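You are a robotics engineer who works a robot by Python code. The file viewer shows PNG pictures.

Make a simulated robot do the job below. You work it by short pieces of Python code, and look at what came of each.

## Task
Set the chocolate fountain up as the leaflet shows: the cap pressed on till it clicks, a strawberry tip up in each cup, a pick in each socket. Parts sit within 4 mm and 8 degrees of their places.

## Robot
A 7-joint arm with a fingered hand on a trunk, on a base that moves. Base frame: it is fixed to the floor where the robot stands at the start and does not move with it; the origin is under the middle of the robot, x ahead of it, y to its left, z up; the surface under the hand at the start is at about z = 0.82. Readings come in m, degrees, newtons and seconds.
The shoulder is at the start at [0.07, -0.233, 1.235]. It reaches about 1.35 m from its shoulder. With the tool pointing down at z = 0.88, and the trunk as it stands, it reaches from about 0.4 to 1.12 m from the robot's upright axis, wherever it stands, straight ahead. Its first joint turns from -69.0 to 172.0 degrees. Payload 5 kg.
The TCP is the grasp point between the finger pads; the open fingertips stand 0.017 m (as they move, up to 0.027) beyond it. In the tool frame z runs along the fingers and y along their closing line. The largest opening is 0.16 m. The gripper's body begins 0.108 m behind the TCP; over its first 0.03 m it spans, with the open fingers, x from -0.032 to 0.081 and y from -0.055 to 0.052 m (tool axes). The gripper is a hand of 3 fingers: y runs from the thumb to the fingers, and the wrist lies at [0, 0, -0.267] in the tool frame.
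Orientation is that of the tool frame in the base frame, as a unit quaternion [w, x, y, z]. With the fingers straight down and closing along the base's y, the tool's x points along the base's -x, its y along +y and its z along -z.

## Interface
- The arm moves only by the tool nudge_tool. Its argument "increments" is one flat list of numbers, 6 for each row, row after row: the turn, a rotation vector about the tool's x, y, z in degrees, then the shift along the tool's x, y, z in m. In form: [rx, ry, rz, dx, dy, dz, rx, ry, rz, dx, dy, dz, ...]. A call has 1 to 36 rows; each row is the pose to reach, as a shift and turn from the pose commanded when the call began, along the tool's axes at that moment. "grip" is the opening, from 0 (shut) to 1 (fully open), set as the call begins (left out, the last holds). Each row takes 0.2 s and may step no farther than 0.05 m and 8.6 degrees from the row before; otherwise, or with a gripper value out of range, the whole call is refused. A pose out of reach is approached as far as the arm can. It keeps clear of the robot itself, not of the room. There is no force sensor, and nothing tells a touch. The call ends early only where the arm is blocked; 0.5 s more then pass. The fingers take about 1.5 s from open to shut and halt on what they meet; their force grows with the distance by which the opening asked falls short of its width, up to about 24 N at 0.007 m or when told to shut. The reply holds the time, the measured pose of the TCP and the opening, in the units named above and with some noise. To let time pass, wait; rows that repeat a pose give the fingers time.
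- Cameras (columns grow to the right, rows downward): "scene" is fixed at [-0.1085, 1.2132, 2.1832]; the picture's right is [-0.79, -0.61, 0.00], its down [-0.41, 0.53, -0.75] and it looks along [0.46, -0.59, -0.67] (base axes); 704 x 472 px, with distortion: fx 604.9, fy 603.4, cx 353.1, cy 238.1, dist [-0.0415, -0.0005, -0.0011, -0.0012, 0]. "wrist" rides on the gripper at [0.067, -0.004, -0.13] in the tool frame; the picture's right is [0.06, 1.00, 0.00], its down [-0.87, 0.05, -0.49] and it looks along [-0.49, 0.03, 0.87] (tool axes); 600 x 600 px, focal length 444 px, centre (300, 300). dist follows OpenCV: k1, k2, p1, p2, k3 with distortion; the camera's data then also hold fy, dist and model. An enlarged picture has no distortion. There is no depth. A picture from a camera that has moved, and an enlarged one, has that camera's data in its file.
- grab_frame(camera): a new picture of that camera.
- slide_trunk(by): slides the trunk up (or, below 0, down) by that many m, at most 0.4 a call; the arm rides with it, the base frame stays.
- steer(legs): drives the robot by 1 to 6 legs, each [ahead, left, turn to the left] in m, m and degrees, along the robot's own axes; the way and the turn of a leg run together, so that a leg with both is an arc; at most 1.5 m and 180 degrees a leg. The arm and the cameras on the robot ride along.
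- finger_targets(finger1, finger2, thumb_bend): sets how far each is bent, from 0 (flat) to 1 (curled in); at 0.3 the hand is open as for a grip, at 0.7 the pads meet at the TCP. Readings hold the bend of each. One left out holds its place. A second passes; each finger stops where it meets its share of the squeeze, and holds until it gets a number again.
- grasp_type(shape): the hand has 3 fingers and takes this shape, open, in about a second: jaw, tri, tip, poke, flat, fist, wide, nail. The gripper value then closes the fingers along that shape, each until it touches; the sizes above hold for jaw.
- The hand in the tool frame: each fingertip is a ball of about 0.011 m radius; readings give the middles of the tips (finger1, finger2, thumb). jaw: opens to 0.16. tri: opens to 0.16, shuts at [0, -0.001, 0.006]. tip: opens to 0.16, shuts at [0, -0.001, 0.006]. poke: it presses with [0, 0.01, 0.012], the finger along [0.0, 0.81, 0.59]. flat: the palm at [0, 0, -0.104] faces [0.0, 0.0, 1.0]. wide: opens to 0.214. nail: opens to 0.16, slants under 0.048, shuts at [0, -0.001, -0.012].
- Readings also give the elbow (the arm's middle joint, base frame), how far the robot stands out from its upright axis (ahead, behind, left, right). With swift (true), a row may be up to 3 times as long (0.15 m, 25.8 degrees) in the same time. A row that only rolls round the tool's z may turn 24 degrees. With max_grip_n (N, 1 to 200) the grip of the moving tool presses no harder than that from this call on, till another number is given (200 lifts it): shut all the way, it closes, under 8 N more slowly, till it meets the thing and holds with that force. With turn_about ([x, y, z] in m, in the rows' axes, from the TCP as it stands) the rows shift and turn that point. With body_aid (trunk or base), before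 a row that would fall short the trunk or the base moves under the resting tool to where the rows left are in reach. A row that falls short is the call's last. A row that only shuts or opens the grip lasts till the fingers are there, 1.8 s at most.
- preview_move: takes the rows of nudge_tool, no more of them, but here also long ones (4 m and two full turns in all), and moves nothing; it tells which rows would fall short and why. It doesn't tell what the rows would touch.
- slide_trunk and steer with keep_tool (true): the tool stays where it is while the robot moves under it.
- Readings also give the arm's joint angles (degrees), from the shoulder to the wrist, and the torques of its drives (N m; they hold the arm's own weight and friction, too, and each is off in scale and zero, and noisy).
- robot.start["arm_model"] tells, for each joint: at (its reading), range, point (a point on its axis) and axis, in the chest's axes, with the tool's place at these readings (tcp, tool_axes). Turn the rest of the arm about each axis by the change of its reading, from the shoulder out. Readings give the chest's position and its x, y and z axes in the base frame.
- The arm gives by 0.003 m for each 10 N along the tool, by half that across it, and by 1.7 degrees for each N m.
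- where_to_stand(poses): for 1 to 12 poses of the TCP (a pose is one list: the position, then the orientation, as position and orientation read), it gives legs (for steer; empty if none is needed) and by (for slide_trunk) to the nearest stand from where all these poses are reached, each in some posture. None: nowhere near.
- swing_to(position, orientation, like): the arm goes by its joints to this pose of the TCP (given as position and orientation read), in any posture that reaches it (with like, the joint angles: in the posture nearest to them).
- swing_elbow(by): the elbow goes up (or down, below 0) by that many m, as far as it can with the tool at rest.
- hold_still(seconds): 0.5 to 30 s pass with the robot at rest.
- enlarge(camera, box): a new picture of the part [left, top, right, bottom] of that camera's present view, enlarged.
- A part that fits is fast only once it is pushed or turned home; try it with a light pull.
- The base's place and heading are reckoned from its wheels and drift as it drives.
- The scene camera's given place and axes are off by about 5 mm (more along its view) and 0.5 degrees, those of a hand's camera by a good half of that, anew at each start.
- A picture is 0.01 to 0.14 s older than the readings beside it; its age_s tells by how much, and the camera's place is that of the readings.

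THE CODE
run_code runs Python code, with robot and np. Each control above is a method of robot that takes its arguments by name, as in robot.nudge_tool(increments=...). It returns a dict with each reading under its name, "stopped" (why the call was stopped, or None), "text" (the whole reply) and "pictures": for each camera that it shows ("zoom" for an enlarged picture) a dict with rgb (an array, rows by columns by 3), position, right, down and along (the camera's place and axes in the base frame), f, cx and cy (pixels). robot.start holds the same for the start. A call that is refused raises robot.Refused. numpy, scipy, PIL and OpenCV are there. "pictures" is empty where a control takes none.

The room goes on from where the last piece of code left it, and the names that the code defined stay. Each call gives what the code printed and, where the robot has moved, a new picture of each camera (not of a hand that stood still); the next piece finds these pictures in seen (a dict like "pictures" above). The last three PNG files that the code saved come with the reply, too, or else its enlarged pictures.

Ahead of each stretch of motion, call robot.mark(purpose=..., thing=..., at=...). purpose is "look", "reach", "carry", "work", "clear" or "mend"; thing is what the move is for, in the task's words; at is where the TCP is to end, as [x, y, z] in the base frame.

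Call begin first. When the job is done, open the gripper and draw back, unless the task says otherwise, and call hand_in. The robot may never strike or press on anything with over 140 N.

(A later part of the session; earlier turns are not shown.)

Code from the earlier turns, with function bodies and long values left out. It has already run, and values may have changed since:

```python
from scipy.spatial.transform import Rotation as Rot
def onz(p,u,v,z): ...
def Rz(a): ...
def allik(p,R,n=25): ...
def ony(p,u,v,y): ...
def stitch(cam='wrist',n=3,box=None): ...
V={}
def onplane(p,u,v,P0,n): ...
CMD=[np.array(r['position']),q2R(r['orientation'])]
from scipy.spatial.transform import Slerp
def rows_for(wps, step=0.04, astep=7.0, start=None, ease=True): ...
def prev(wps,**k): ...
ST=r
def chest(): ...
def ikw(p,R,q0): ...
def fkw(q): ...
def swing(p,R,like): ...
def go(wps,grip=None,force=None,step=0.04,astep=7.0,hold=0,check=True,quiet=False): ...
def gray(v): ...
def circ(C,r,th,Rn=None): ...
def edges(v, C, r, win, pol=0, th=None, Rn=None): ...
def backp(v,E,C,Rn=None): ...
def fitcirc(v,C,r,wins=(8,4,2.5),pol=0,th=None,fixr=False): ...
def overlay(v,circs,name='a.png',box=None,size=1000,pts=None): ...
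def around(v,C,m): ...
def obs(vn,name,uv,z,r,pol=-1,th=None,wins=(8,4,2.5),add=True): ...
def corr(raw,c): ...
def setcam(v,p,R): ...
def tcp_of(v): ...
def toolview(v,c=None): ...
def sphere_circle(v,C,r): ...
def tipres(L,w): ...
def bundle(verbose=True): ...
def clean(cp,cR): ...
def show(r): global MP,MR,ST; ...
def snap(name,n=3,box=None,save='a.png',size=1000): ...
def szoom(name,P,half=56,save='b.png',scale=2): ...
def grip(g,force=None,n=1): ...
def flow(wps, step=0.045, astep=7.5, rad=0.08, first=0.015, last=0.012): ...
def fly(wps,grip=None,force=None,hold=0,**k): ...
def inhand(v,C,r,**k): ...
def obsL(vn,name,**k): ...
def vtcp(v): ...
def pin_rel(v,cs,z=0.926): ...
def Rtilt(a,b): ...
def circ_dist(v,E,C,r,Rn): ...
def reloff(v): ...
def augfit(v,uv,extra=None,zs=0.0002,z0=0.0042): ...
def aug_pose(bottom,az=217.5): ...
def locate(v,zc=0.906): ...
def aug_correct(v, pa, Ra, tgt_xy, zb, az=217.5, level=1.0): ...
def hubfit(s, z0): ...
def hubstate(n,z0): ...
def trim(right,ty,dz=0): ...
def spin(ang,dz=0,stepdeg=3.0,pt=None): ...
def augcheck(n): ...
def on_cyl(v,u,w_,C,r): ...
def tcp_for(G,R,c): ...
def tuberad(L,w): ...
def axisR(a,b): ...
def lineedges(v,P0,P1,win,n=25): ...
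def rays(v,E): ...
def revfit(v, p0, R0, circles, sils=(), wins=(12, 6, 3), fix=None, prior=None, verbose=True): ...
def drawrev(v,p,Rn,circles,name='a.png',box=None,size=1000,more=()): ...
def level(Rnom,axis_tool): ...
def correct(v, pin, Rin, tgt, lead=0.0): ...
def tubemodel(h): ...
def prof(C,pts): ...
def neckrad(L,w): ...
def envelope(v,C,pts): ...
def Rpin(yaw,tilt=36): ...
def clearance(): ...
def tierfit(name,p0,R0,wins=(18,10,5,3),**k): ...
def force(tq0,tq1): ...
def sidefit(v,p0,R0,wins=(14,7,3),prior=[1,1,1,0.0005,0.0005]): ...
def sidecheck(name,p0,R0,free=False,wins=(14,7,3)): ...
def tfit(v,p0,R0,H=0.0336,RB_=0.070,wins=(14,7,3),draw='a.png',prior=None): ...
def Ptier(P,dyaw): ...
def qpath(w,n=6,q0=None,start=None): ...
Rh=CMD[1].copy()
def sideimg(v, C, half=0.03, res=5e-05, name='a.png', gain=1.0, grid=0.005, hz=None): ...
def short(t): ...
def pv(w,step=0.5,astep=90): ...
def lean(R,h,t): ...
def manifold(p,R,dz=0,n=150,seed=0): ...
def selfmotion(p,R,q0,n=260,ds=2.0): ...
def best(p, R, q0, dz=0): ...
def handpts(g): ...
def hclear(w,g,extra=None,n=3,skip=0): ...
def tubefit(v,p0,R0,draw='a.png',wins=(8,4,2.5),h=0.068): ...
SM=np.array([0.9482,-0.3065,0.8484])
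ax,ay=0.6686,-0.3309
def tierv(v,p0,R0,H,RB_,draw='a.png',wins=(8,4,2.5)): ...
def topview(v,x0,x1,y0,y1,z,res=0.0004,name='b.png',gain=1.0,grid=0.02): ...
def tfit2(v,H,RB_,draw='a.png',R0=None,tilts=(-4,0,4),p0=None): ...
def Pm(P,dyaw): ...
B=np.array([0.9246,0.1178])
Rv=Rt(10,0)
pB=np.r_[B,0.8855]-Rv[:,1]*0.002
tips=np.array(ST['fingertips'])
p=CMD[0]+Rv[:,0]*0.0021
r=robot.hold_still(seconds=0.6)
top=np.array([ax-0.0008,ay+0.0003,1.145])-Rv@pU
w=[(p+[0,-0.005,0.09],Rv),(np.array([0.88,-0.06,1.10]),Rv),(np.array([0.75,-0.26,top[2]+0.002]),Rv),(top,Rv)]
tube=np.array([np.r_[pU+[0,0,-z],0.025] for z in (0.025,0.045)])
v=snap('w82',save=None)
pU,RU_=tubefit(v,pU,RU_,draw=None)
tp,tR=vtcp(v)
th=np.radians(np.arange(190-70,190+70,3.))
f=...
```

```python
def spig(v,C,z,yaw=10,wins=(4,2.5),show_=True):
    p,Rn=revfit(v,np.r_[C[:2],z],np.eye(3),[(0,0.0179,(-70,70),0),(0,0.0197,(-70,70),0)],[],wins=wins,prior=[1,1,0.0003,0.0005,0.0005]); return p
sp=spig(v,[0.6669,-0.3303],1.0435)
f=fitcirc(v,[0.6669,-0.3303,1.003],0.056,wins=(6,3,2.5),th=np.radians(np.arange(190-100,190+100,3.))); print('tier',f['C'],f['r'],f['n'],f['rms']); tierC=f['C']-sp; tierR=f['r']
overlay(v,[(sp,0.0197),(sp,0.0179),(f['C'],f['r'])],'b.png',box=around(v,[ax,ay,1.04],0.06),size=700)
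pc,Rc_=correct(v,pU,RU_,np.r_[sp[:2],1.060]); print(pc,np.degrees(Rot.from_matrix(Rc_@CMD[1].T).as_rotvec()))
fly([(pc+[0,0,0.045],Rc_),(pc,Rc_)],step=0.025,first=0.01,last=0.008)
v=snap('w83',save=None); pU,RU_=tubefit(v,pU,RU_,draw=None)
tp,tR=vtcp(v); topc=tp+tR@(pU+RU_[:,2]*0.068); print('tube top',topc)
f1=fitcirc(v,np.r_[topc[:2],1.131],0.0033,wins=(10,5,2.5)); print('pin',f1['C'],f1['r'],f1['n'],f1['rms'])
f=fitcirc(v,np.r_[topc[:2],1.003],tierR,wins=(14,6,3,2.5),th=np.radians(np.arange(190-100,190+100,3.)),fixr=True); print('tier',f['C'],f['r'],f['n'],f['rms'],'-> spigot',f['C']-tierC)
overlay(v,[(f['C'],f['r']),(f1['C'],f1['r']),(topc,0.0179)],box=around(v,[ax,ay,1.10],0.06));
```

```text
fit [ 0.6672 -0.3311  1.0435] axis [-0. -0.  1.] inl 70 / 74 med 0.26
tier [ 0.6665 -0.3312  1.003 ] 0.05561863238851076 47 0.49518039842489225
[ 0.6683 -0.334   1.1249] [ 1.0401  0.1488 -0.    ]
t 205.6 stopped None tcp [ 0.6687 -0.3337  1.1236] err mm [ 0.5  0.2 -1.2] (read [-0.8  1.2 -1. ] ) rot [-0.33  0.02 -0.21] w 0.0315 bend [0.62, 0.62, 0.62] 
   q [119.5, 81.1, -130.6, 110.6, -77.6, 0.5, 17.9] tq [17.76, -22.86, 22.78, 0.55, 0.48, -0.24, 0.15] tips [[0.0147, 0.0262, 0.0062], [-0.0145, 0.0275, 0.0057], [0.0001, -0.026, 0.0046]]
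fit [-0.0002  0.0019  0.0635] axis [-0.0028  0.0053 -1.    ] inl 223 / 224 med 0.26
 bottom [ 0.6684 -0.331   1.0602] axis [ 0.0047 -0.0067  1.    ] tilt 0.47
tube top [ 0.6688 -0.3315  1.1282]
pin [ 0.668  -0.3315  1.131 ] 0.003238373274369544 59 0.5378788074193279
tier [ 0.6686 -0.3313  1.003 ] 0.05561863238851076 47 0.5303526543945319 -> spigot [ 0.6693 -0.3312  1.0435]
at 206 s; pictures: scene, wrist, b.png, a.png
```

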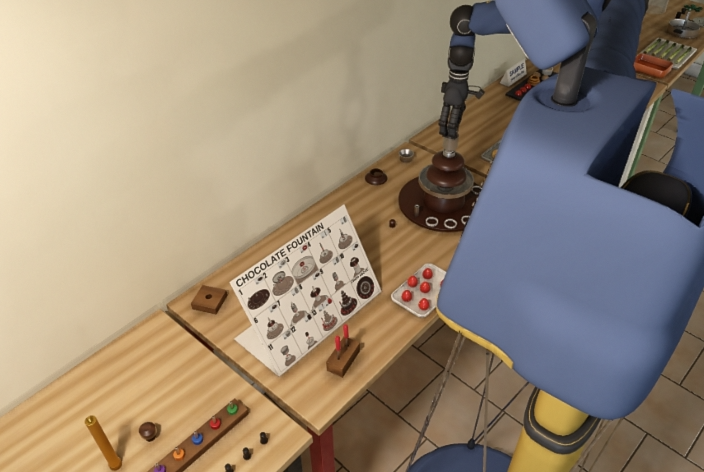

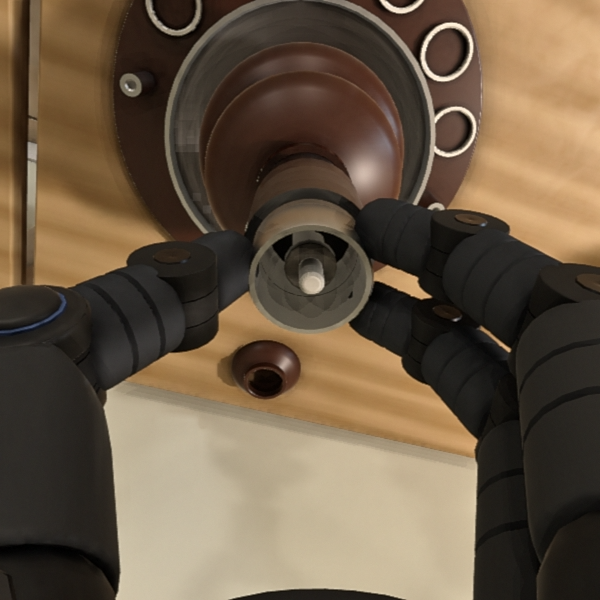

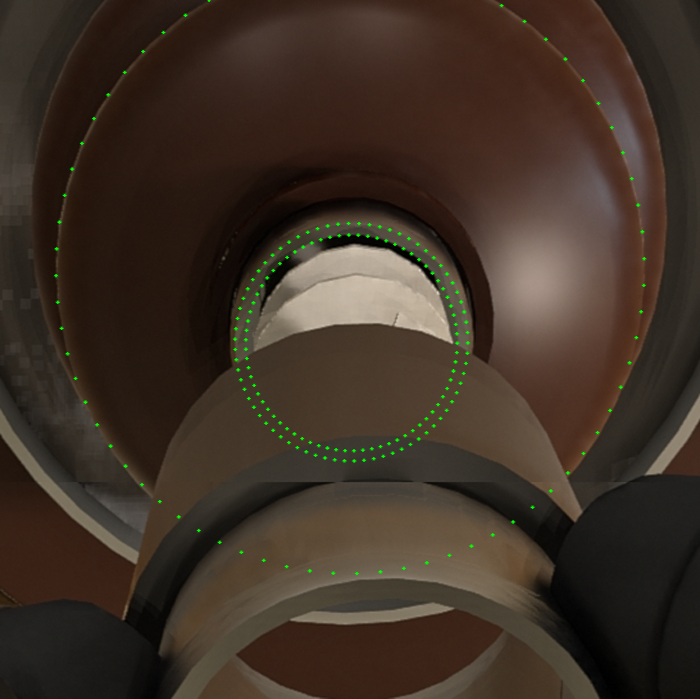

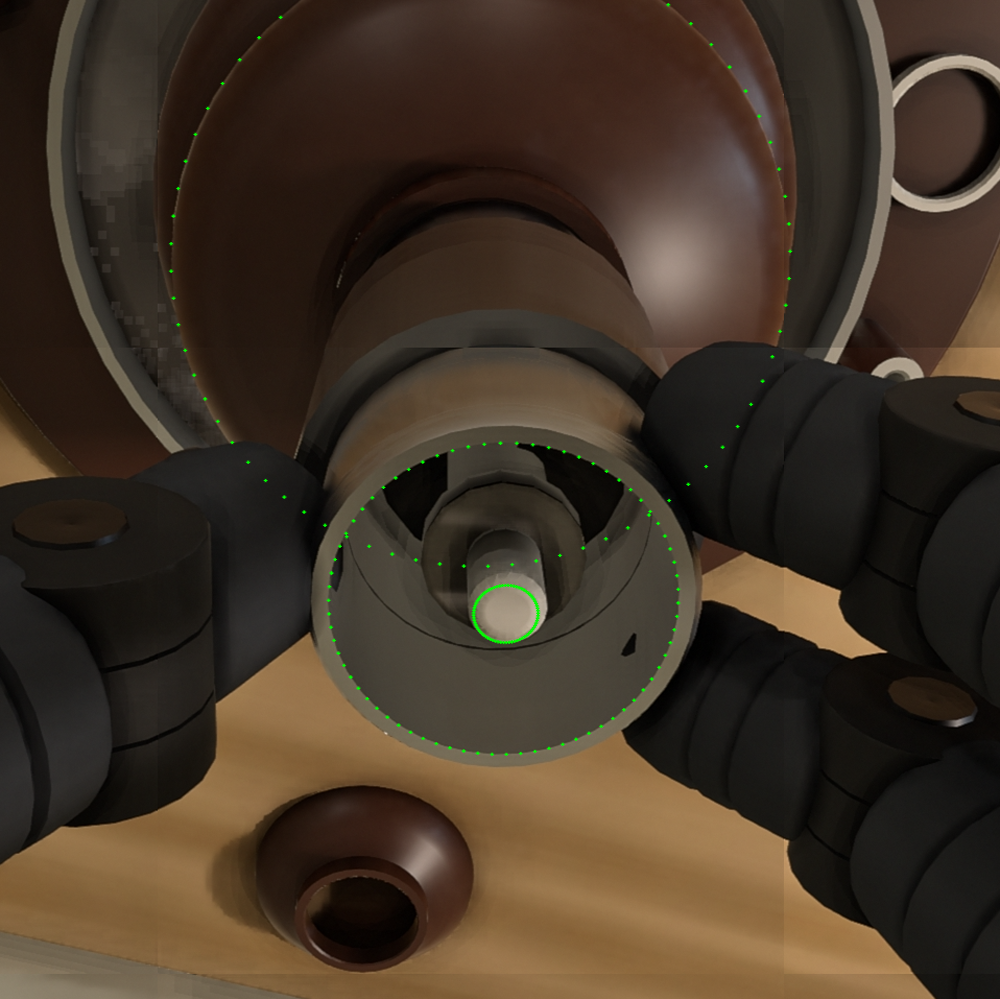

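```python
pc,Rc_=correct(v,pU,RU_,[0.6689,-0.3312,1.0304])
go([(pc+[0,0,0.025],Rc_),(pc+[0,0,0.016],Rc_,0.0045),(pc+[0,0,0.010],Rc_,0.002),(pc+[0,0,0.0024],Rc_,0.004),(pc,Rc_,0.0012)])
v=snap('w84',save=None); pU2,RU2=tubefit(v,pU,RU_,draw=None)
tp,tR=vtcp(v); topc=tp+tR@(pU2+RU2[:,2]*0.068); print('tube top',topc,'in hand',pU2)
s=szoom('s84',[ax,ay,1.04],half=40)
# small tier profile from the side views
sideimg(V['w78'],[SM[0],SM[1],0.835],0.06,hz=0.04,res=0.0001,gain=1.5);
```

```text
t 208.0 stopped None tcp [ 0.6694 -0.3338  1.0949] err mm [ 0.9 -0.  -0.2] (read [ 0.3 -0.9 -0.7] ) rot [ 0.04  0.18 -0.23] w 0.0314 bend [0.62, 0.62, 0.62] 
   q [116.4, 80.8, -130.5, 109.9, -74.8, -0.7, 17.5] tq [17.25, -20.54, 21.36, 0.46, 0.42, -0.18, 0.17] tips [[0.0147, 0.0262, 0.0062], [-0.0145, 0.0275, 0.0057], [0.0001, -0.026, 0.0046]]
fit [-0.0002  0.0018  0.0633] axis [-0.0023  0.0081 -1.    ] inl 206 / 209 med 0.26
 bottom [ 0.6694 -0.3312  1.0317] axis [ 0.002  -0.0037  1.    ] tilt 0.24
tube top [ 0.6695 -0.3314  1.0997] in hand [-0.0002  0.0018  0.0633]
right [ 0.3082 -0.9513  0.    ] towards [0.9513 0.3082 0.    ]
at 208 s; pictures: scene, wrist, b.png, a.png
```

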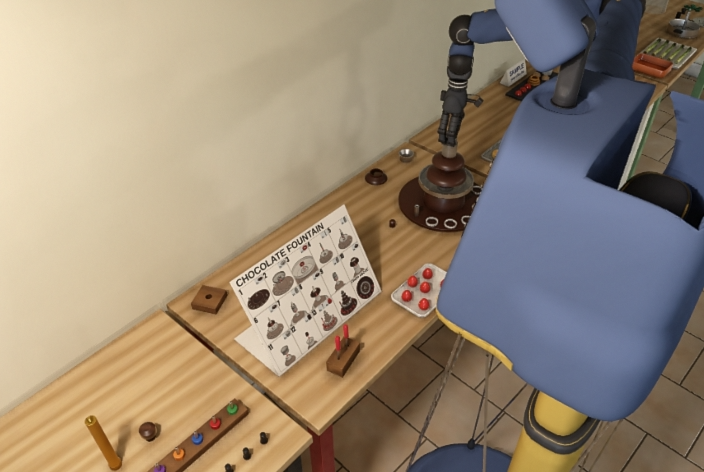

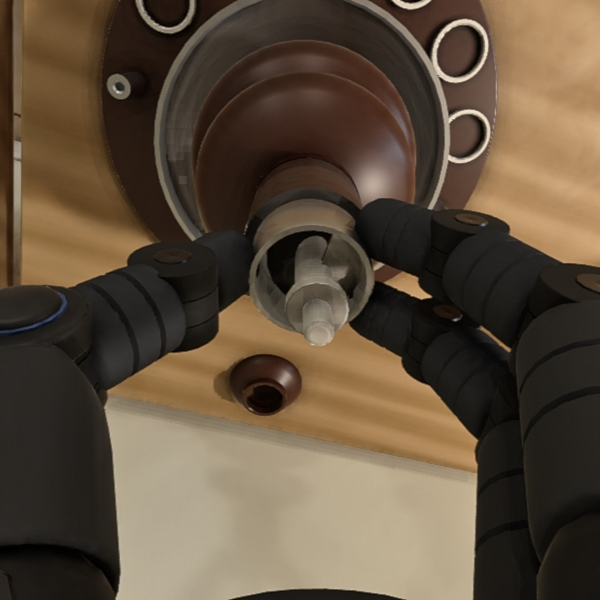

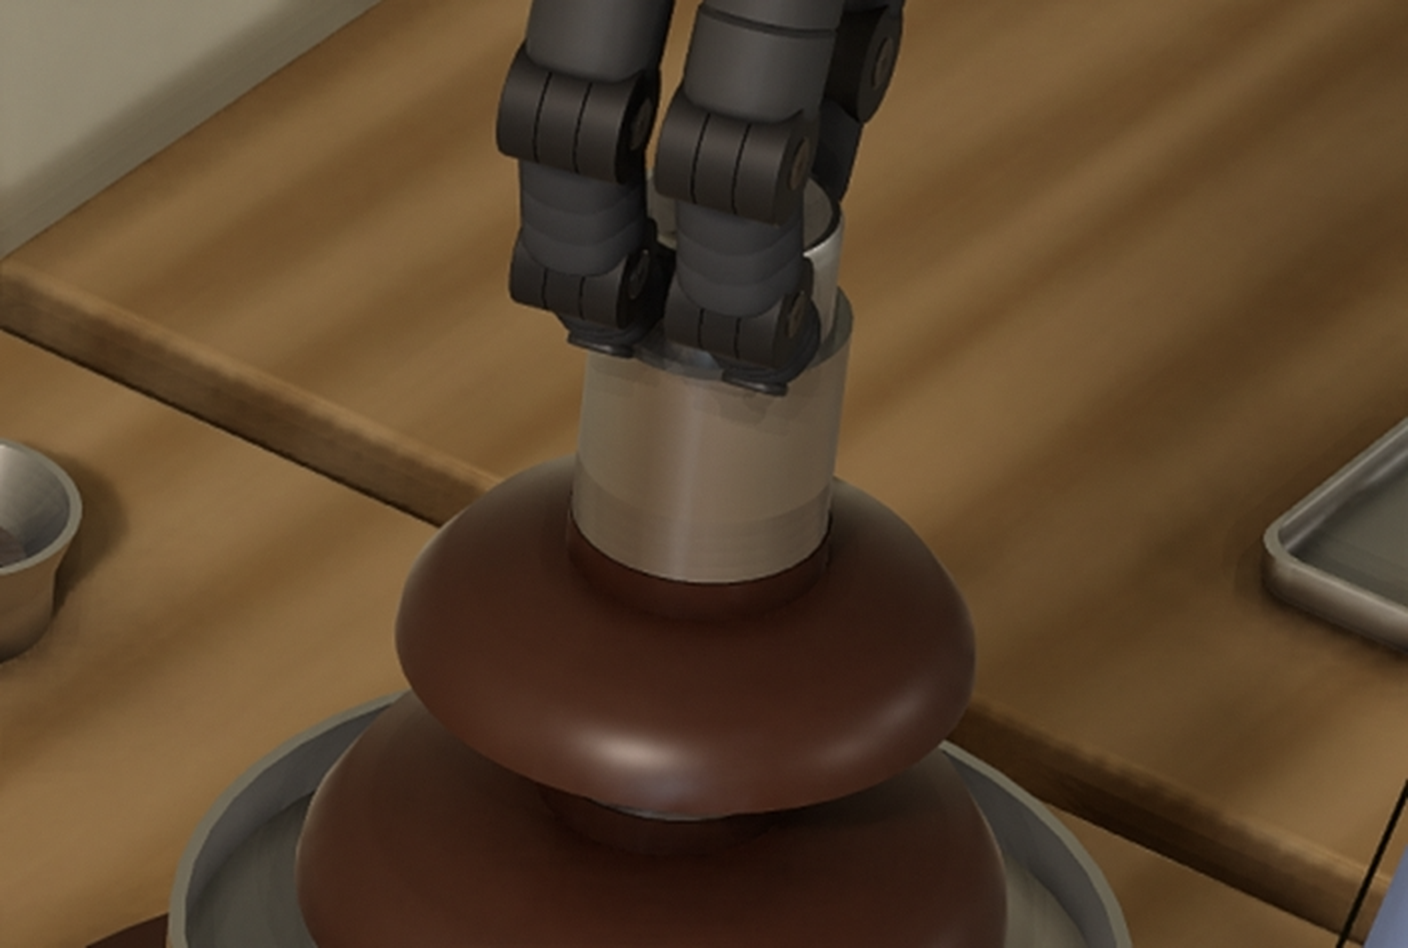

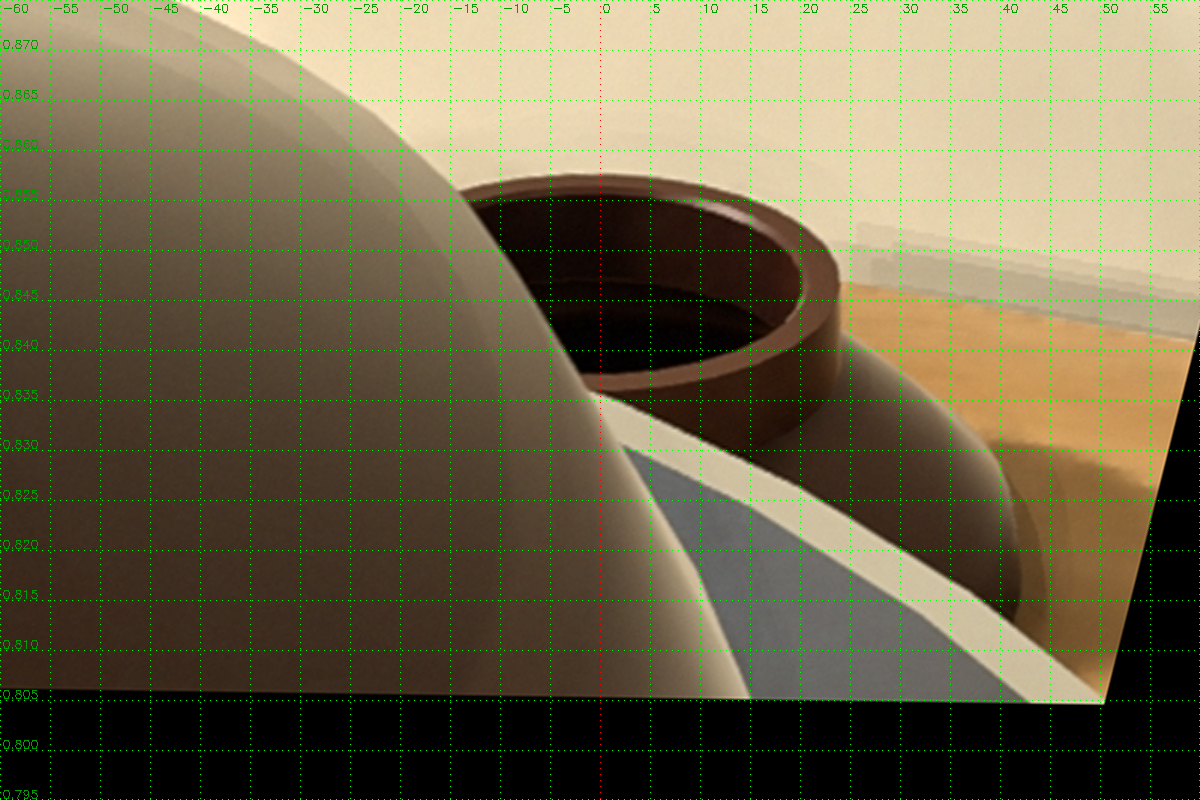

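```python
TOWER=[(0.17,0.845),(0.10,0.926),(0.075,0.955),(0.062,0.965),(0.056,1.012),(0.04,1.019),(0.025,1.076),(0.0205,1.099),(0.009,1.131)]
OBST=[(0.742,0.155,0.012,1.083),(0.742,-0.118,0.012,0.846),(0.70,-0.199,0.008,0.874),(0.9281,-0.4795,0.03,0.85)]
hd=np.array([np.cos(np.radians(10)),np.sin(np.radians(10)),0])
for yaw in (-35,-50,-65):
    Rp=Rz(yaw-10)@Rh; off=Rz(yaw)@np.array([0.0043,0.0019,-0.0090]); pg=SM-off
    sl=Slerp([0,1],Rot.from_matrix([Rv,Rp])); S=lambda u:sl([u])[0].as_matrix()
    w=[(CMD[0]+hd*0.075+[0,0,0.025],Rv),(np.array([0.86,-0.27,1.05]),S(0.35)),(pg+[-0.01,0.01,0.06],S(0.9)),(pg+[0,0,0.012],Rp)]
    f=flow(w,rad=0.05); print(yaw,len(f),hclear(f+[(pg,Rp)],0.45)); print(pv(w+[(pg,Rp)],step=0.06,astep=15))
    s=selfmotion(pg,Rp,[60,50,-100,90,20,-60,0])
    for row in s[::12]:
        P,R_,pts=fkw(row[:7]); e,wr=pts[3],pts[5]; Q=e+np.linspace(0,1,40)[:,None]*(wr-e)
        m=min(np.hypot(np.maximum(0,np.hypot(Q[:,0]-ax,Q[:,1]-ay)-r),np.maximum(0,Q[:,2]-z)).min() for r,z in TOWER)
        print('     ',row[:7].round(0),row[7:10].round(2),'margin',row[10].round(0),'forearm axis clear',round(m,3))
```

```text
-35 16 [13. 14. 33. 64. 55. 54. 58. 64. 66. 58. 58. 50. 47. 37. 12.  3. -2.]
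every row is in reach | 
      [  79.   45. -146.   86.    8.  -66.   66.] [ 0.57 -0.33  1.43] margin 1.0 forearm axis clear 0.086
      [  72.   50. -135.   85.   18.  -65.   49.] [ 0.52 -0.35  1.4 ] margin 12.0 forearm axis clear 0.077
      [  63.   53. -121.   85.   25.  -63.   34.] [ 0.48 -0.37  1.36] margin 26.0 forearm axis clear 0.069
      [  52.   55. -106.   85.   31.  -60.   20.] [ 0.44 -0.38  1.32] margin 41.0 forearm axis clear 0.066
      [ 40.  55. -89.  84.  34. -56.   9.] [ 0.4  -0.38  1.27] margin 50.0 forearm axis clear 0.061
      [ 29.  53. -72.  84.  36. -52.  -3.] [ 0.36 -0.37  1.23] margin 48.0 forearm axis clear 0.061
      [ 18.  49. -53.  84.  36. -48. -15.] [ 0.31 -0.34  1.17] margin 48.0 forearm axis clear 0.067
      [ 10.  42. -36.  84.  35. -43. -28.] [ 0.28 -0.3   1.12] margin 49.0 forearm axis clear 0.074
      [  5.  32. -20.  85.  32. -37. -41.] [ 0.25 -0.23  1.06] margin 52.0 forearm axis clear 0.075
      [  3.  22.  -6.  85.  27. -32. -54.] [ 0.23 -0.14  1.02] margin 45.0 forearm axis clear 0.079
      [  3.  10.   9.  85.  20. -28. -68.] [ 0.24 -0.05  0.99] margin 33.0 forearm axis clear 0.084
      [  7.  -0.  23.  86.  12. -25. -81.] [0.27 0.05 0.99] margin 23.0 forearm axis clear 0.086
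      [ 12. -10.  38.  86.   4. -24. -94.] [0.32 0.13 1.  ] margin 13.0 forearm axis clear 0.086
      [  20.  -17.   53.   86.   -3.  -23. -107.] [0.38 0.2  1.04] margin 6.0 forearm axis clear 0.086
      [  30.  -22.   69.   86.  -11.  -25. -119.] [0.45 0.24 1.08] margin 1.0 forearm axis clear 0.086
-50 17 [13. 14. 34. 63. 60. 58. 64. 74. 82. 80. 79. 79. 75. 69. 54. 38. 29. 20.]
every row is in reach | 
      [  80.   32. -147.   79.  -51.  -62.  128.] [ 0.65 -0.22  1.43] margin 0.0 forearm axis clear 0.139
      [  76.   39. -135.   80.  -44.  -69.  111.] [ 0.61 -0.27  1.41] margin 12.0 forearm axis clear 0.139
      [  71.   44. -126.   81.  -32.  -73.   94.] [ 0.57 -0.31  1.38] margin 21.0 forearm axis clear 0.116
      [  67.   47. -118.   82.  -19.  -75.   77.] [ 0.53 -0.33  1.36] margin 29.0 forearm axis clear 0.101
      [  61.   50. -112.   83.   -5.  -76.   60.] [ 0.51 -0.35  1.34] margin 35.0 forearm axis clear 0.093
      [  55.   51. -105.   83.   10.  -75.   43.] [ 0.48 -0.35  1.32] margin 40.0 forearm axis clear 0.09
      [ 49.  51. -97.  82.  24. -74.  26.] [ 0.46 -0.35  1.28] margin 41.0 forearm axis clear 0.089
      [ 41.  50. -87.  81.  36. -72.  10.] [ 0.43 -0.34  1.25] margin 43.0 forearm axis clear 0.092
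      [ 33.  47. -75.  80.  45. -68.  -5.] [ 0.4  -0.33  1.2 ] margin 39.0 forearm axis clear 0.09
      [ 24.  43. -59.  79.  51. -61. -21.] [ 0.37 -0.3   1.15] margin 33.0 forearm axis clear 0.097
      [ 17.  36. -43.  78.  53. -54. -34.] [ 0.33 -0.25  1.1 ] margin 31.0 forearm axis clear 0.106
      [ 12.  28. -28.  79.  52. -45. -47.] [ 0.31 -0.19  1.05] margin 32.0 forearm axis clear 0.112
      [  9.  18. -12.  79.  48. -37. -59.] [ 0.29 -0.11  1.02] margin 36.0 forearm axis clear 0.123
      [  9.   8.   2.  80.  42. -29. -71.] [ 0.3  -0.02  1.  ] margin 31.0 forearm axis clear 0.136
      [ 11.  -2.  17.  81.  34. -22. -83.] [0.32 0.07 1.  ] margin 21.0 forearm axis clear 0.139
      [ 16. -12.  32.  82.  26. -17. -95.] [0.35 0.15 1.02] margin 11.0 forearm axis clear 0.139
      [  22.  -19.   48.   83.   16.  -13. -107.] [0.4  0.22 1.05] margin 4.0 forearm axis clear 0.139
-65 19 [13. 14. 31. 60. 65. 63. 65. 78. 89. 99. 96. 94. 88. 81. 77. 75. 57. 39. 31. 26.]
every row is in reach | 
      [  78.   23. -147.   68.  -70.  -47.  148.] [ 0.68 -0.14  1.4 ] margin 0.0 forearm axis clear 0.176
      [  73.   30. -130.   68.  -72.  -58.  138.] [ 0.64 -0.2   1.37] margin 12.0 forearm axis clear 0.176
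      [  67.   35. -114.   68.  -71.  -69.  127.] [ 0.6  -0.24  1.34] margin 13.0 forearm axis clear 0.157
      [  60.   39. -100.   70.  -64.  -78.  113.] [ 0.56 -0.27  1.31] margin 20.0 forearm axis clear 0.131
      [ 55.  42. -92.  72. -51. -82.  96.] [ 0.53 -0.29  1.29] margin 33.0 forearm axis clear 0.116
      [ 51.  44. -87.  75. -36. -85.  80.] [ 0.5  -0.31  1.27] margin 30.0 forearm axis clear 0.109
      [ 49.  46. -86.  76. -19. -86.  63.] [ 0.49 -0.32  1.27] margin 29.0 forearm axis clear 0.105
      [ 47.  46. -85.  77.  -1. -86.  47.] [ 0.48 -0.32  1.26] margin 29.0 forearm axis clear 0.104
      [ 45.  45. -85.  77.  17. -86.  31.] [ 0.47 -0.31  1.24] margin 29.0 forearm axis clear 0.105
      [ 42.  44. -84.  75.  35. -85.  13.] [ 0.46 -0.3   1.22] margin 30.0 forearm axis clear 0.11
      [ 39.  42. -80.  72.  51. -83.  -4.] [ 0.46 -0.29  1.2 ] margin 32.0 forearm axis clear 0.115
      [ 35.  38. -72.  70.  64. -78. -20.] [ 0.44 -0.26  1.16] margin 20.0 forearm axis clear 0.118
      [ 29.  33. -59.  68.  71. -69. -35.] [ 0.42 -0.22  1.12] margin 13.0 forearm axis clear 0.13
      [ 23.  27. -43.  68.  72. -58. -46.] [ 0.4  -0.17  1.08] margin 12.0 forearm axis clear 0.14
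      [ 19.  20. -27.  68.  70. -46. -56.] [ 0.38 -0.11  1.05] margin 14.0 forearm axis clear 0.152
      [ 17.  11. -11.  69.  65. -35. -66.] [ 0.37 -0.04  1.02] margin 19.0 forearm axis clear 0.163
      [ 17.   2.   4.  71.  58. -24. -75.] [0.37 0.04 1.02] margin 25.0 forearm axis clear 0.17
      [ 19.  -7.  19.  73.  50. -14. -85.] [0.39 0.11 1.03] margin 16.0 forearm axis clear 0.175
      [ 24. -14.  35.  74.  40.  -6. -96.] [0.42 0.18 1.05] margin 9.0 forearm axis clear 0.176
      [  30.  -21.   50.   76.   30.   -0. -106.] [0.46 0.23 1.09] margin 2.0 forearm axis clear 0.176
at 208 s; pictures: scene, wrist
```

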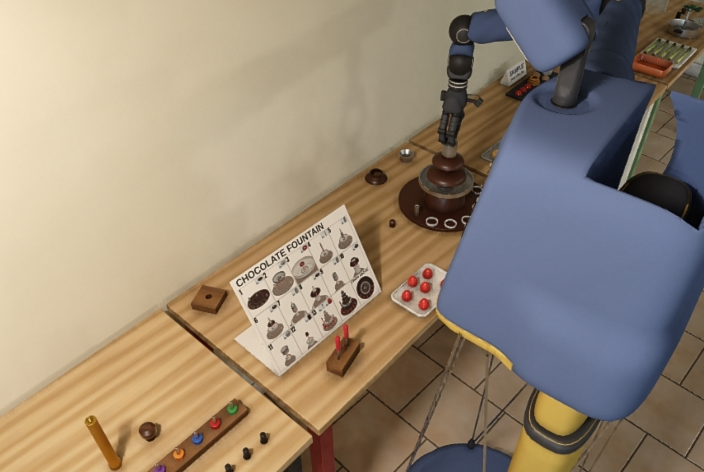

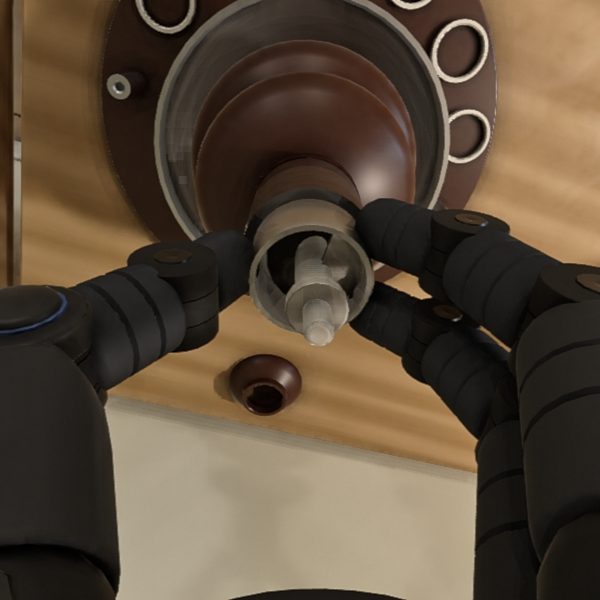

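```python
def armclear(f,q0=None,every=2):
    q=np.array(ST['joint angles'],float) if q0 is None else np.array(q0,float); out=[]
    for i,(p,R,_) in enumerate(f):
        q,e,pts=ikw(p,R,q if q[2]<-60 else q+np.array([30,0,-30,0,0,0,0]))
        if i%every and i<len(f)-1: continue
        s=selfmotion(p,R,q,n=60,ds=4); s=s[(s[:,2]<-70)] if len(s) and (s[:,2]<-70).any() else s; mm=9
        for row in s[::2]:
            P,R_,pts=fkw(row[:7]); e,wr=pts[3],pts[5]; Q=e+np.linspace(0,1,30)[:,None]*(wr-e)
            mm=min(mm,min(np.hypot(np.maximum(0,np.hypot(Q[:,0]-ax,Q[:,1]-ay)-r),np.maximum(0,Q[:,2]-z)).min() for r,z in TOWER))
        out.append(mm)
    return (np.array(out)*1000).round(0)
yaw=-56; Rp=Rz(yaw-10)@Rh; off=Rz(yaw)@np.array([0.0043,0.0019,-0.0090]); pg=SM-off
sl=Slerp([0,1],Rot.from_matrix([Rv,Rp])); S=lambda u:sl([u])[0].as_matrix()
w=[(CMD[0]+hd*0.075+[0,0,0.025],Rv),(np.array([0.87,-0.26,1.05]),S(0.35)),(pg+[-0.01,0.02,0.06],S(0.9)),(pg+[0,0,0.012],Rp)]
f=flow(w,rad=0.05); print(hclear(f+[(pg,Rp)],0.45)); print(armclear(f+[(pg,Rp,1)])); print(pv(w+[(pg,Rp)],step=0.06,astep=15))
```

```text
[ 13.  14.  33.  63.  65.  65.  72.  87.  96. 100.  98.  95.  86.  78.  74.  56.  37.  30.  22.]
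[236. 257. 237. 208. 177. 140. 117. 110.  98.  95.]
every row is in reach |
at 208 s; pictures: scene, wrist
```

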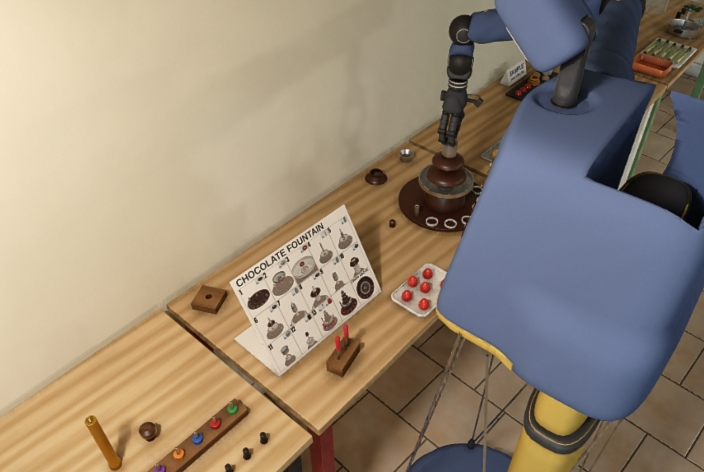

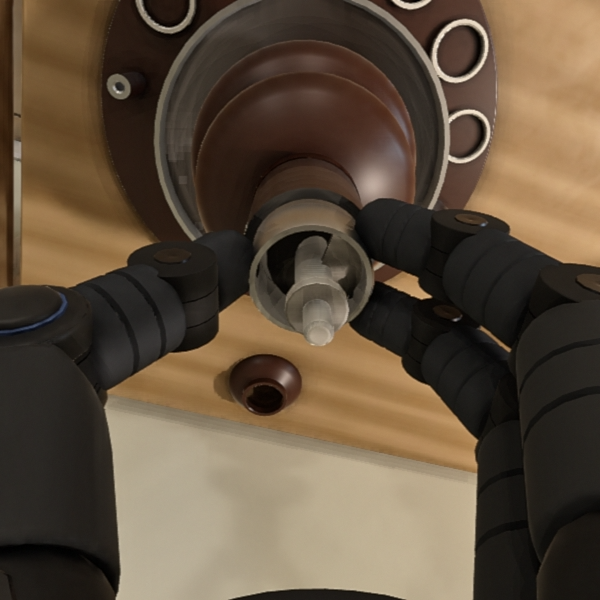

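```python
print([onz(V['w64'],u*3,v_*3,0.82).round(3) for u,v_ in ((2,258),(90,286),(400,360))], onz(V['w84'],105*3,400*3,0.82).round(3))
nT=(Rz(yaw-10)@Rh).T@(Rz(yaw)@np.array([0.0041,0.0019,-0.0092])); Rp=lean(Rz(yaw-10)@Rh,yaw,-3); pg=SM-Rp@nT; print(nT,pg,np.degrees(np.arccos(-Rp[2,2])))
H=handpts(0.45); Q=pg+H[:,:3]@Rp.T; print('max x',(Q[:,0]+H[:,3]).max(),'camera corner z',(pg+Rp@np.array([0.081,-0.02,-0.108]))[2])
```

```text
[array([ 1.015, -0.354,  0.82 ]), array([ 1.022, -0.302,  0.82 ]), array([ 1.031, -0.095,  0.82 ])] [ 1.017 -0.489  0.82 ]
[0.007  0.0003 0.0075] [ 0.9446 -0.3046  0.8578] 63.14833536205881
max x 0.999980535269626 camera corner z 0.8321669181995557
at 208 s; pictures: none, as the robot has not moved
```

```python
sl=Slerp([0,1],Rot.from_matrix([Rv,Rp])); S=lambda u:sl([u])[0].as_matrix()
w=[(CMD[0]+hd*0.075+[0,0,0.025],Rv),(np.array([0.87,-0.26,1.05]),S(0.35)),(pg+[-0.01,0.02,0.06],S(0.9)),(pg+[0,0,0.013],Rp)]
robot.mark(purpose='clear',thing='plain tube',at=list(map(float,w[0][0])))
go([(CMD[0],CMD[1])],grip=0.45,force=12,hold=2)
assert ST['width']>0.05
robot.mark(purpose='reach',thing='small tier',at=list(map(float,pg)))
fly(w,rad=0.05,first=0.012,last=0.008); clearance()
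v=snap('w85',save=None); tq0=ST['joint torques']; tp,tR=vtcp(v)
pT,RT=tfit(v,tR.T@(SM-tp),tR.T@Rz(yaw),H=0.0284,RB_=0.0425,wins=(24,12,6,3),prior=[1,1,1,0.001,0.001])
print('neck-TCP in heading frame',Rz(-yaw)@tR@pT,[Rz(-yaw)@tR@(np.array(t)-pT) for t in ST['fingertips']])
sideimg(v,tp+tR@pT-[0,0,0.005],0.06,hz=0.035,res=0.0001,name='b.png',gain=1.5);
```

```text
t 210.1 stopped None tcp [ 0.6696 -0.3338  1.0945] err mm [ 1.2 -0.1 -0.6] (read [ 0.2 -0.8 -0.4] ) rot [ 0.06  0.22 -0.24] w 0.0711 bend [0.52, 0.52, 0.52] 
   q [116.3, 80.7, -130.5, 109.8, -74.7, -0.6, 17.5] tq [18.58, -20.45, 22.45, 1.2, 0.33, -0.21, 0.21] tips [[0.0152, 0.0459, 0.0065], [-0.0155, 0.0463, 0.0058], [0.0001, -0.0487, 0.005]]
t 214.2 stopped None tcp [ 0.9467 -0.3033  0.8691] err mm [ 2.1  1.2 -1.7] (read [ 1.9  0.5 -2.3] ) rot [ 0.08 -0.05  0.01] w 0.0712 bend [0.52, 0.52, 0.52] 
   q [68.1, 44.3, -114.1, 79.9, -49.0, -72.3, 103.1] tq [38.95, 12.66, 17.24, 1.85, 0.42, -1.6, 0.17] tips [[0.0152, 0.0459, 0.0065], [-0.0155, 0.0463, 0.0058], [0.0001, -0.0487, 0.005]]
elbow [ 0.56 -0.31  1.37] forearm axis to tower 0.136
fit [ 0.018  -0.0034  0.0123] axis [-0.8741  0.1942 -0.4453] inl 133 / 139 med 0.27
 neck [ 0.9488 -0.3052  0.8473] axis [ 0.003  -0.0074  1.    ] tilt 0.46 in tool [ 0.018  -0.0034  0.0123]
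neck-TCP in heading frame [ 0.0027  0.0006 -0.0219] [array([-0.0001,  0.0476,  0.0146]), array([0.013 , 0.0415, 0.0418]), array([-0.002 , -0.0481,  0.01  ])]
right [-0.8478 -0.5303  0.    ] towards [ 0.5303 -0.8478  0.    ]
at 214 s; pictures: scene, wrist, a.png, b.png
```

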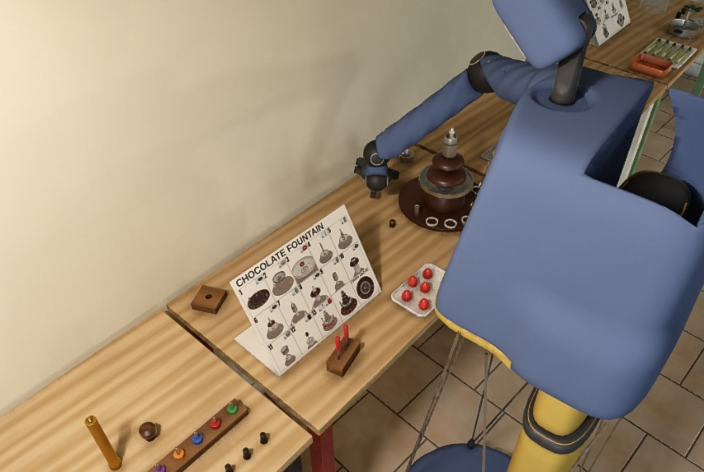

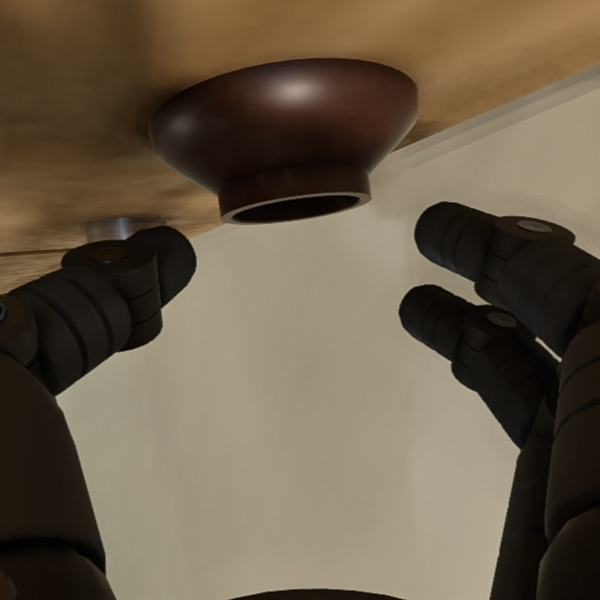

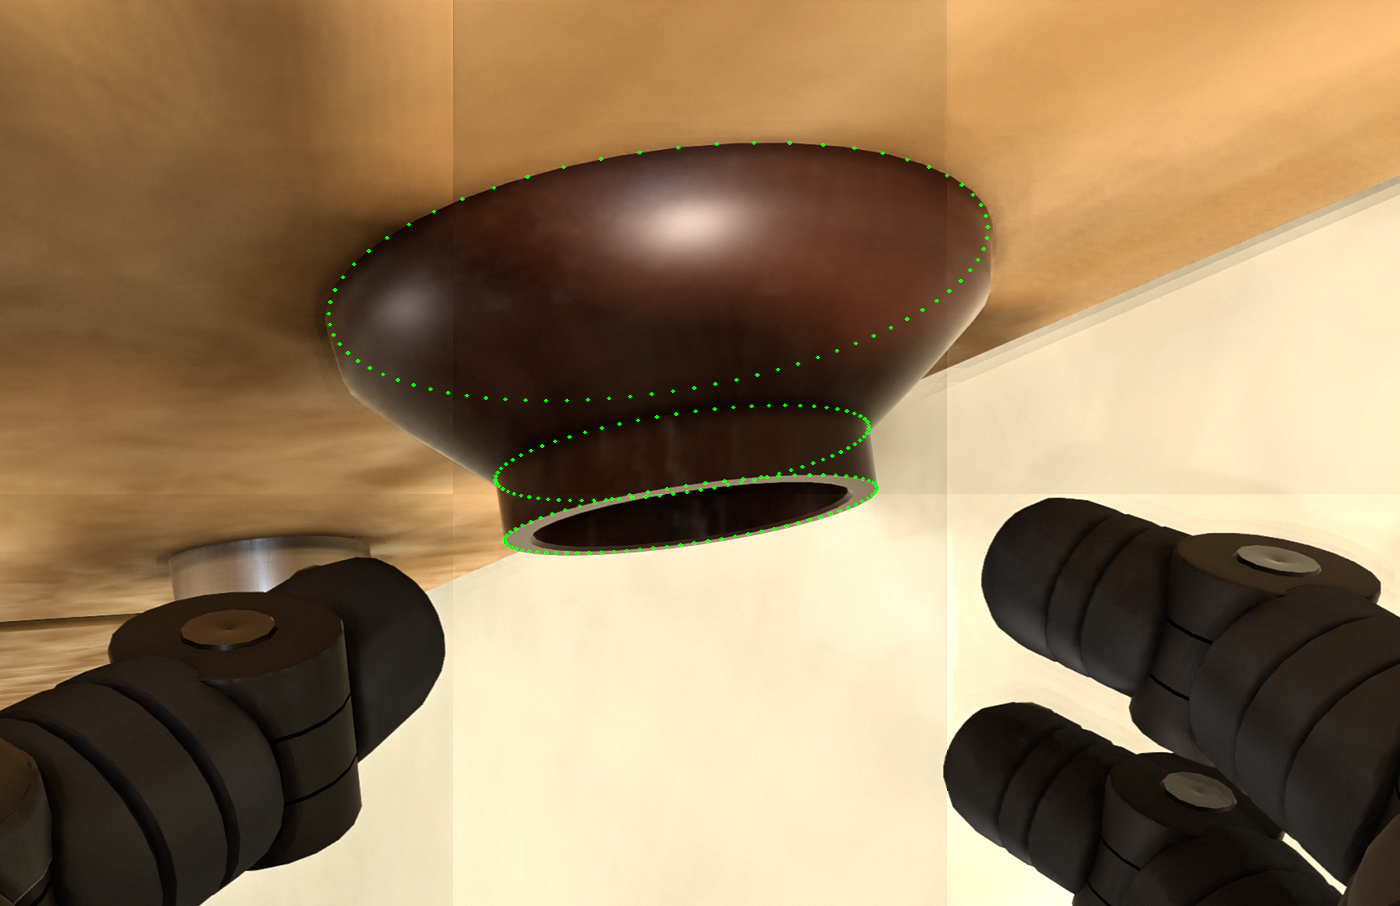

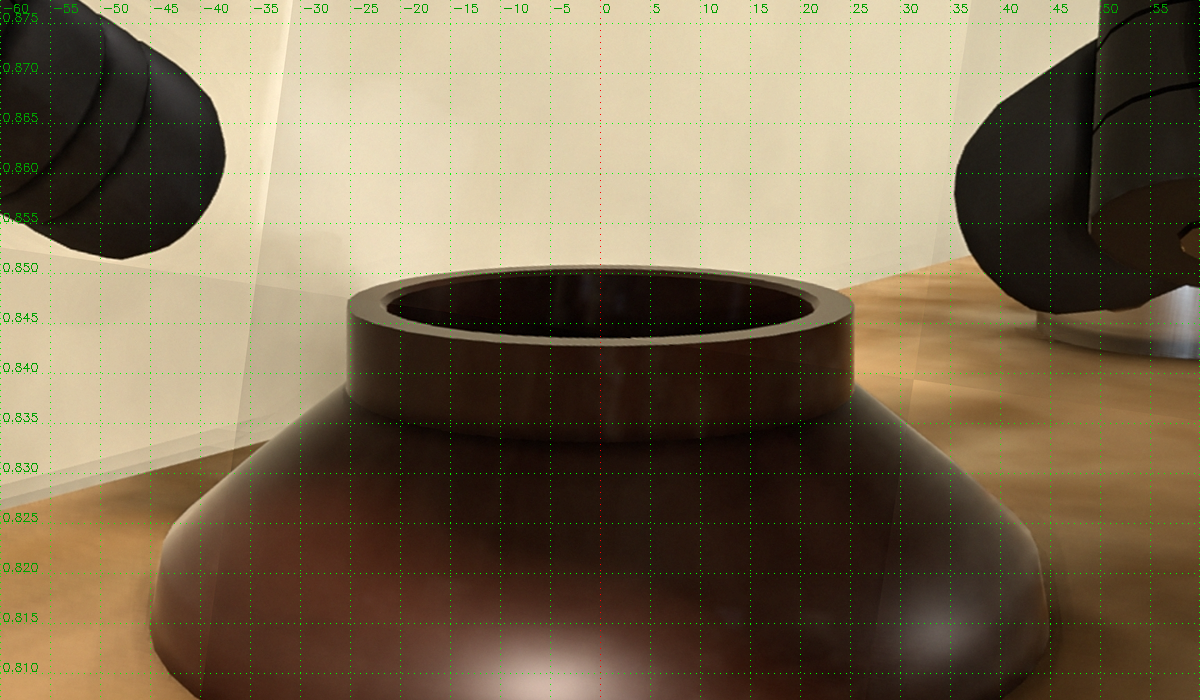

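```python
p=CMD[0]+tR@(pT-np.array([0.0068,0.0008,0.0080]))
go([(p+[0,0,0.003],Rp,0.005),(p,Rp,0.002)]); tq1=ST['joint torques']; print(force(tq0,tq1))
r=robot.finger_targets(finger1=0.66,thumb_bend=0.64); show(r); print(force(tq1,ST['joint torques']))
v=snap('w86',save=None); tp,tR=vtcp(v)
pT,RT=tfit2(v,0.0284,0.0428,tilts=(-2,0,2),draw=None)
rel=[Rz(-yaw)@tR@(np.array(t)-pT) for t in ST['fingertips']]; print(rel)
sideimg(v,tp+tR@pT-[0,0,0.005],0.06,hz=0.035,res=0.0001,name='b.png',gain=1.5);
```

```text
t 215.4 stopped None tcp [ 0.9433 -0.3051  0.8576] err mm [ 1.  -0.8 -0.8] (read [ 1.1 -0.8  0.6] ) rot [0.14 0.22 0.08] w 0.0712 bend [0.52, 0.52, 0.52] 
   q [67.7, 43.8, -115.1, 79.1, -47.3, -72.0, 102.6] tq [38.0, 12.44, 17.08, 1.84, 0.33, -1.73, 0.24] tips [[0.0152, 0.0459, 0.0065], [-0.0155, 0.0463, 0.0058], [0.0001, -0.0487, 0.005]]
[ 0.0346 -0.0064  0.9824]
t 216.7 stopped None tcp [ 0.9431 -0.3046  0.8577] err mm [ 0.8 -0.4 -0.7] (read [ 0.9 -0.3  0.8] ) rot [0.17 0.17 0.09] w 0.051 bend [0.55, 0.52, 0.64] 
   q [67.6, 43.8, -115.1, 79.1, -47.3, -72.0, 102.6] tq [38.64, 13.02, 16.46, 1.73, 0.48, -1.46, 0.15] tips [[0.0142, 0.0377, 0.0087], [-0.0155, 0.0463, 0.0058], [0.0001, -0.0263, 0.0053]]
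[ 0.1531  0.4488 -0.477 ]
fit [0.0076 0.0063 0.0067] axis [-0.8592  0.2106 -0.4663] inl 80 / 86 med 0.31
 neck [ 0.9513 -0.3028  0.8493] axis [0.009  0.0216 0.9997] tilt 1.34 in tool [0.0076 0.0063 0.0067]
[array([ 0.0012,  0.0322, -0.0006]), array([0.0126, 0.0344, 0.0282]), array([-0.0004, -0.0334,  0.0008])]
right [-0.8206 -0.5715  0.    ] towards [ 0.5715 -0.8206  0.    ]
at 217 s; pictures: scene, wrist, b.png
```

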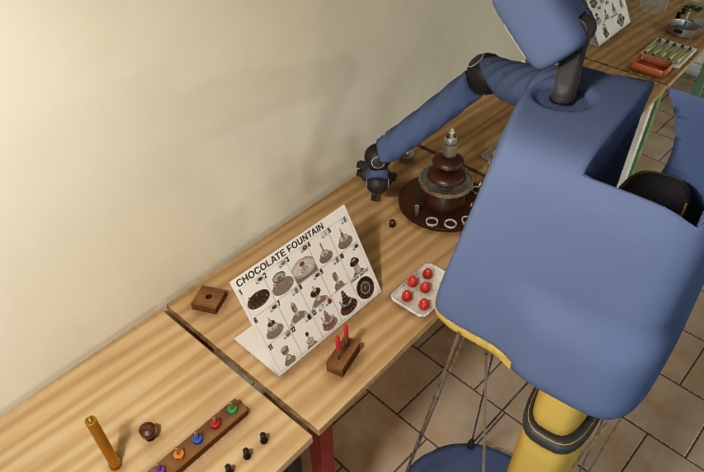

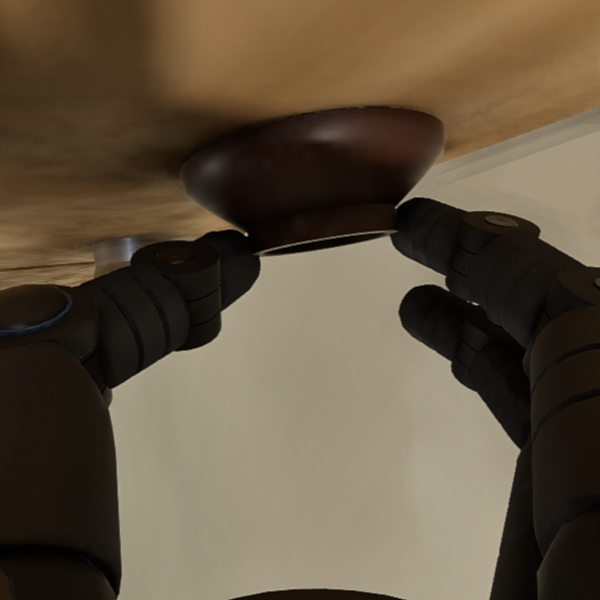

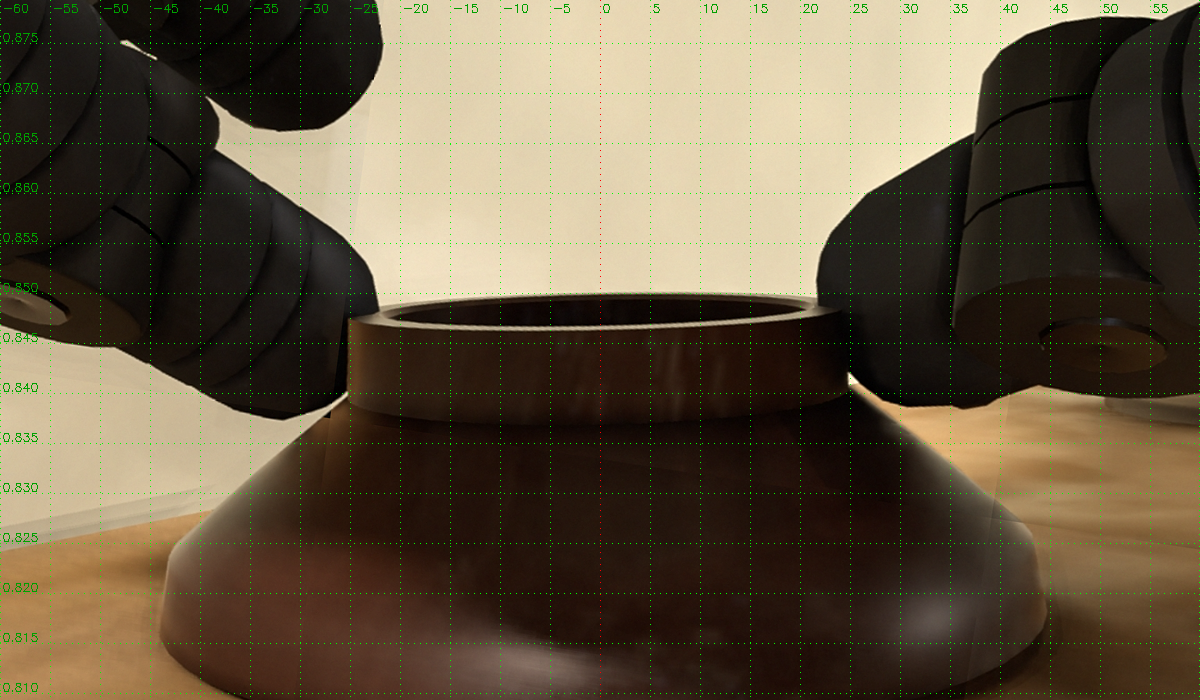

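```python
robot.mark(purpose='carry',thing='small tier',at=[float(ax),float(ay),1.095])
fly([(CMD[0]+[-0.003,0,0.05],Rp)],step=0.02,first=0.004,last=0.012)
v=snap('w87',save=None); tp,tR=vtcp(v)
pT,RT=tfit2(v,0.0284,0.0428,tilts=(-2,0,2),draw=None)
print([Rz(-yaw)@tR@(np.array(t)-pT) for t in ST['fingertips']])
Rm=level(CMD[1],RT[:,2])
rim=np.array([np.r_[pT+RT@np.array([0.043*np.cos(a),0.043*np.sin(a),-0.0284]),0.001] for a in np.arange(0,6.28,0.3)])
for hy in (-10,10):
    d=hy-yaw
    w=[Pm([0.925,-0.30,1.06],d*0.12),Pm([0.83,-0.31,1.182],d*0.5),Pm([ax,ay,1.182],d),Pm([ax,ay,1.115],d)]
    f=flow(w,step=0.035,first=0.012,last=0.008,rad=0.045); print(hy,hclear(f,0.4,extra=rim),armclear(f,every=3)); print(pv(w+[Pm([ax,ay,1.086],d)],step=0.05,astep=10)); qpath(w)
```

```text
t 218.0 stopped None tcp [ 0.9404 -0.3053  0.9058] err mm [ 1.1 -1.  -2.6] (read [ 2.1 -1.4 -1.1] ) rot [0.11 0.2  0.18] w 0.0506 bend [0.54, 0.52, 0.64] 
   q [69.3, 47.0, -110.8, 84.3, -55.3, -73.9, 105.3] tq [38.23, 11.56, 18.71, 2.06, 0.33, -1.79, 0.24] tips [[0.0158, 0.042, 0.0088], [-0.0155, 0.0463, 0.0058], [-0.0004, -0.0217, 0.0052]]
fit [0.0075 0.0103 0.0072] axis [-0.8452  0.2583 -0.4679] inl 90 / 94 med 0.27
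 neck [ 0.9523 -0.3019  0.8979] axis [0.0482 0.0537 0.9974] tilt 4.14 in tool [0.0075 0.0103 0.0072]
[array([ 0.0001,  0.0328, -0.0018]), array([0.0118, 0.0305, 0.0276]), array([-0.0006, -0.033 ,  0.0017])]
-10 [ 66.  78.  85. 102. 105. 107.  92.  80.  74.  68.  61.  35.  22.  19.  20.  13.  12.] [101. 126. 180. 221. 264. 263. 259.]
every row is in reach | 
    [ 0.913 -0.305  1.067] q [ 32.  62. -59. 107.  23. -81.   6.] e 0.0 elbow [ 0.34 -0.42  1.31]
    [ 0.82  -0.318  1.189] q [ 13.  84. -35. 125. -14. -65.  36.] e 0.0 elbow [ 0.22 -0.5   1.47]
    [ 0.663 -0.342  1.189] q [ 15. 110. -71. 132.  33. -29.  13.] e 0.0 elbow [ 0.14 -0.48  1.7 ]
    [ 0.663 -0.342  1.122] q [  9. 103. -70. 128.  39. -29.   8.] e 0.0 elbow [ 0.17 -0.49  1.64]
10 [ 66.  78.  84.  99. 103. 103.  87.  73.  70.  60.  52.  47.  23.  21.  20.  19.  13.  12.] [101. 123. 170. 204. 251. 274. 259.]
every row is in reach | 
    [ 0.913 -0.305  1.067] q [ 27.  61. -53. 107.  28. -78.  -3.] e 0.0 elbow [ 0.33 -0.42  1.29]
    [ 0.822 -0.32   1.189] q [ 15.  90. -43. 125.  -2. -52.  28.] e 0.0 elbow [ 0.21 -0.5   1.53]
    [ 0.667 -0.344  1.189] q [ 16. 112. -72. 123.  30.  -2.  10.] e 0.0 elbow [ 0.14 -0.47  1.72]
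    [ 0.667 -0.344  1.122] q [ 10. 106. -71. 119.  34.  -3.   7.] e 0.0 elbow [ 0.16 -0.49  1.66]
at 218 s; pictures: scene, wrist, 1193_zoom.png, 1194_zoom.png, 1195_zoom.png
```

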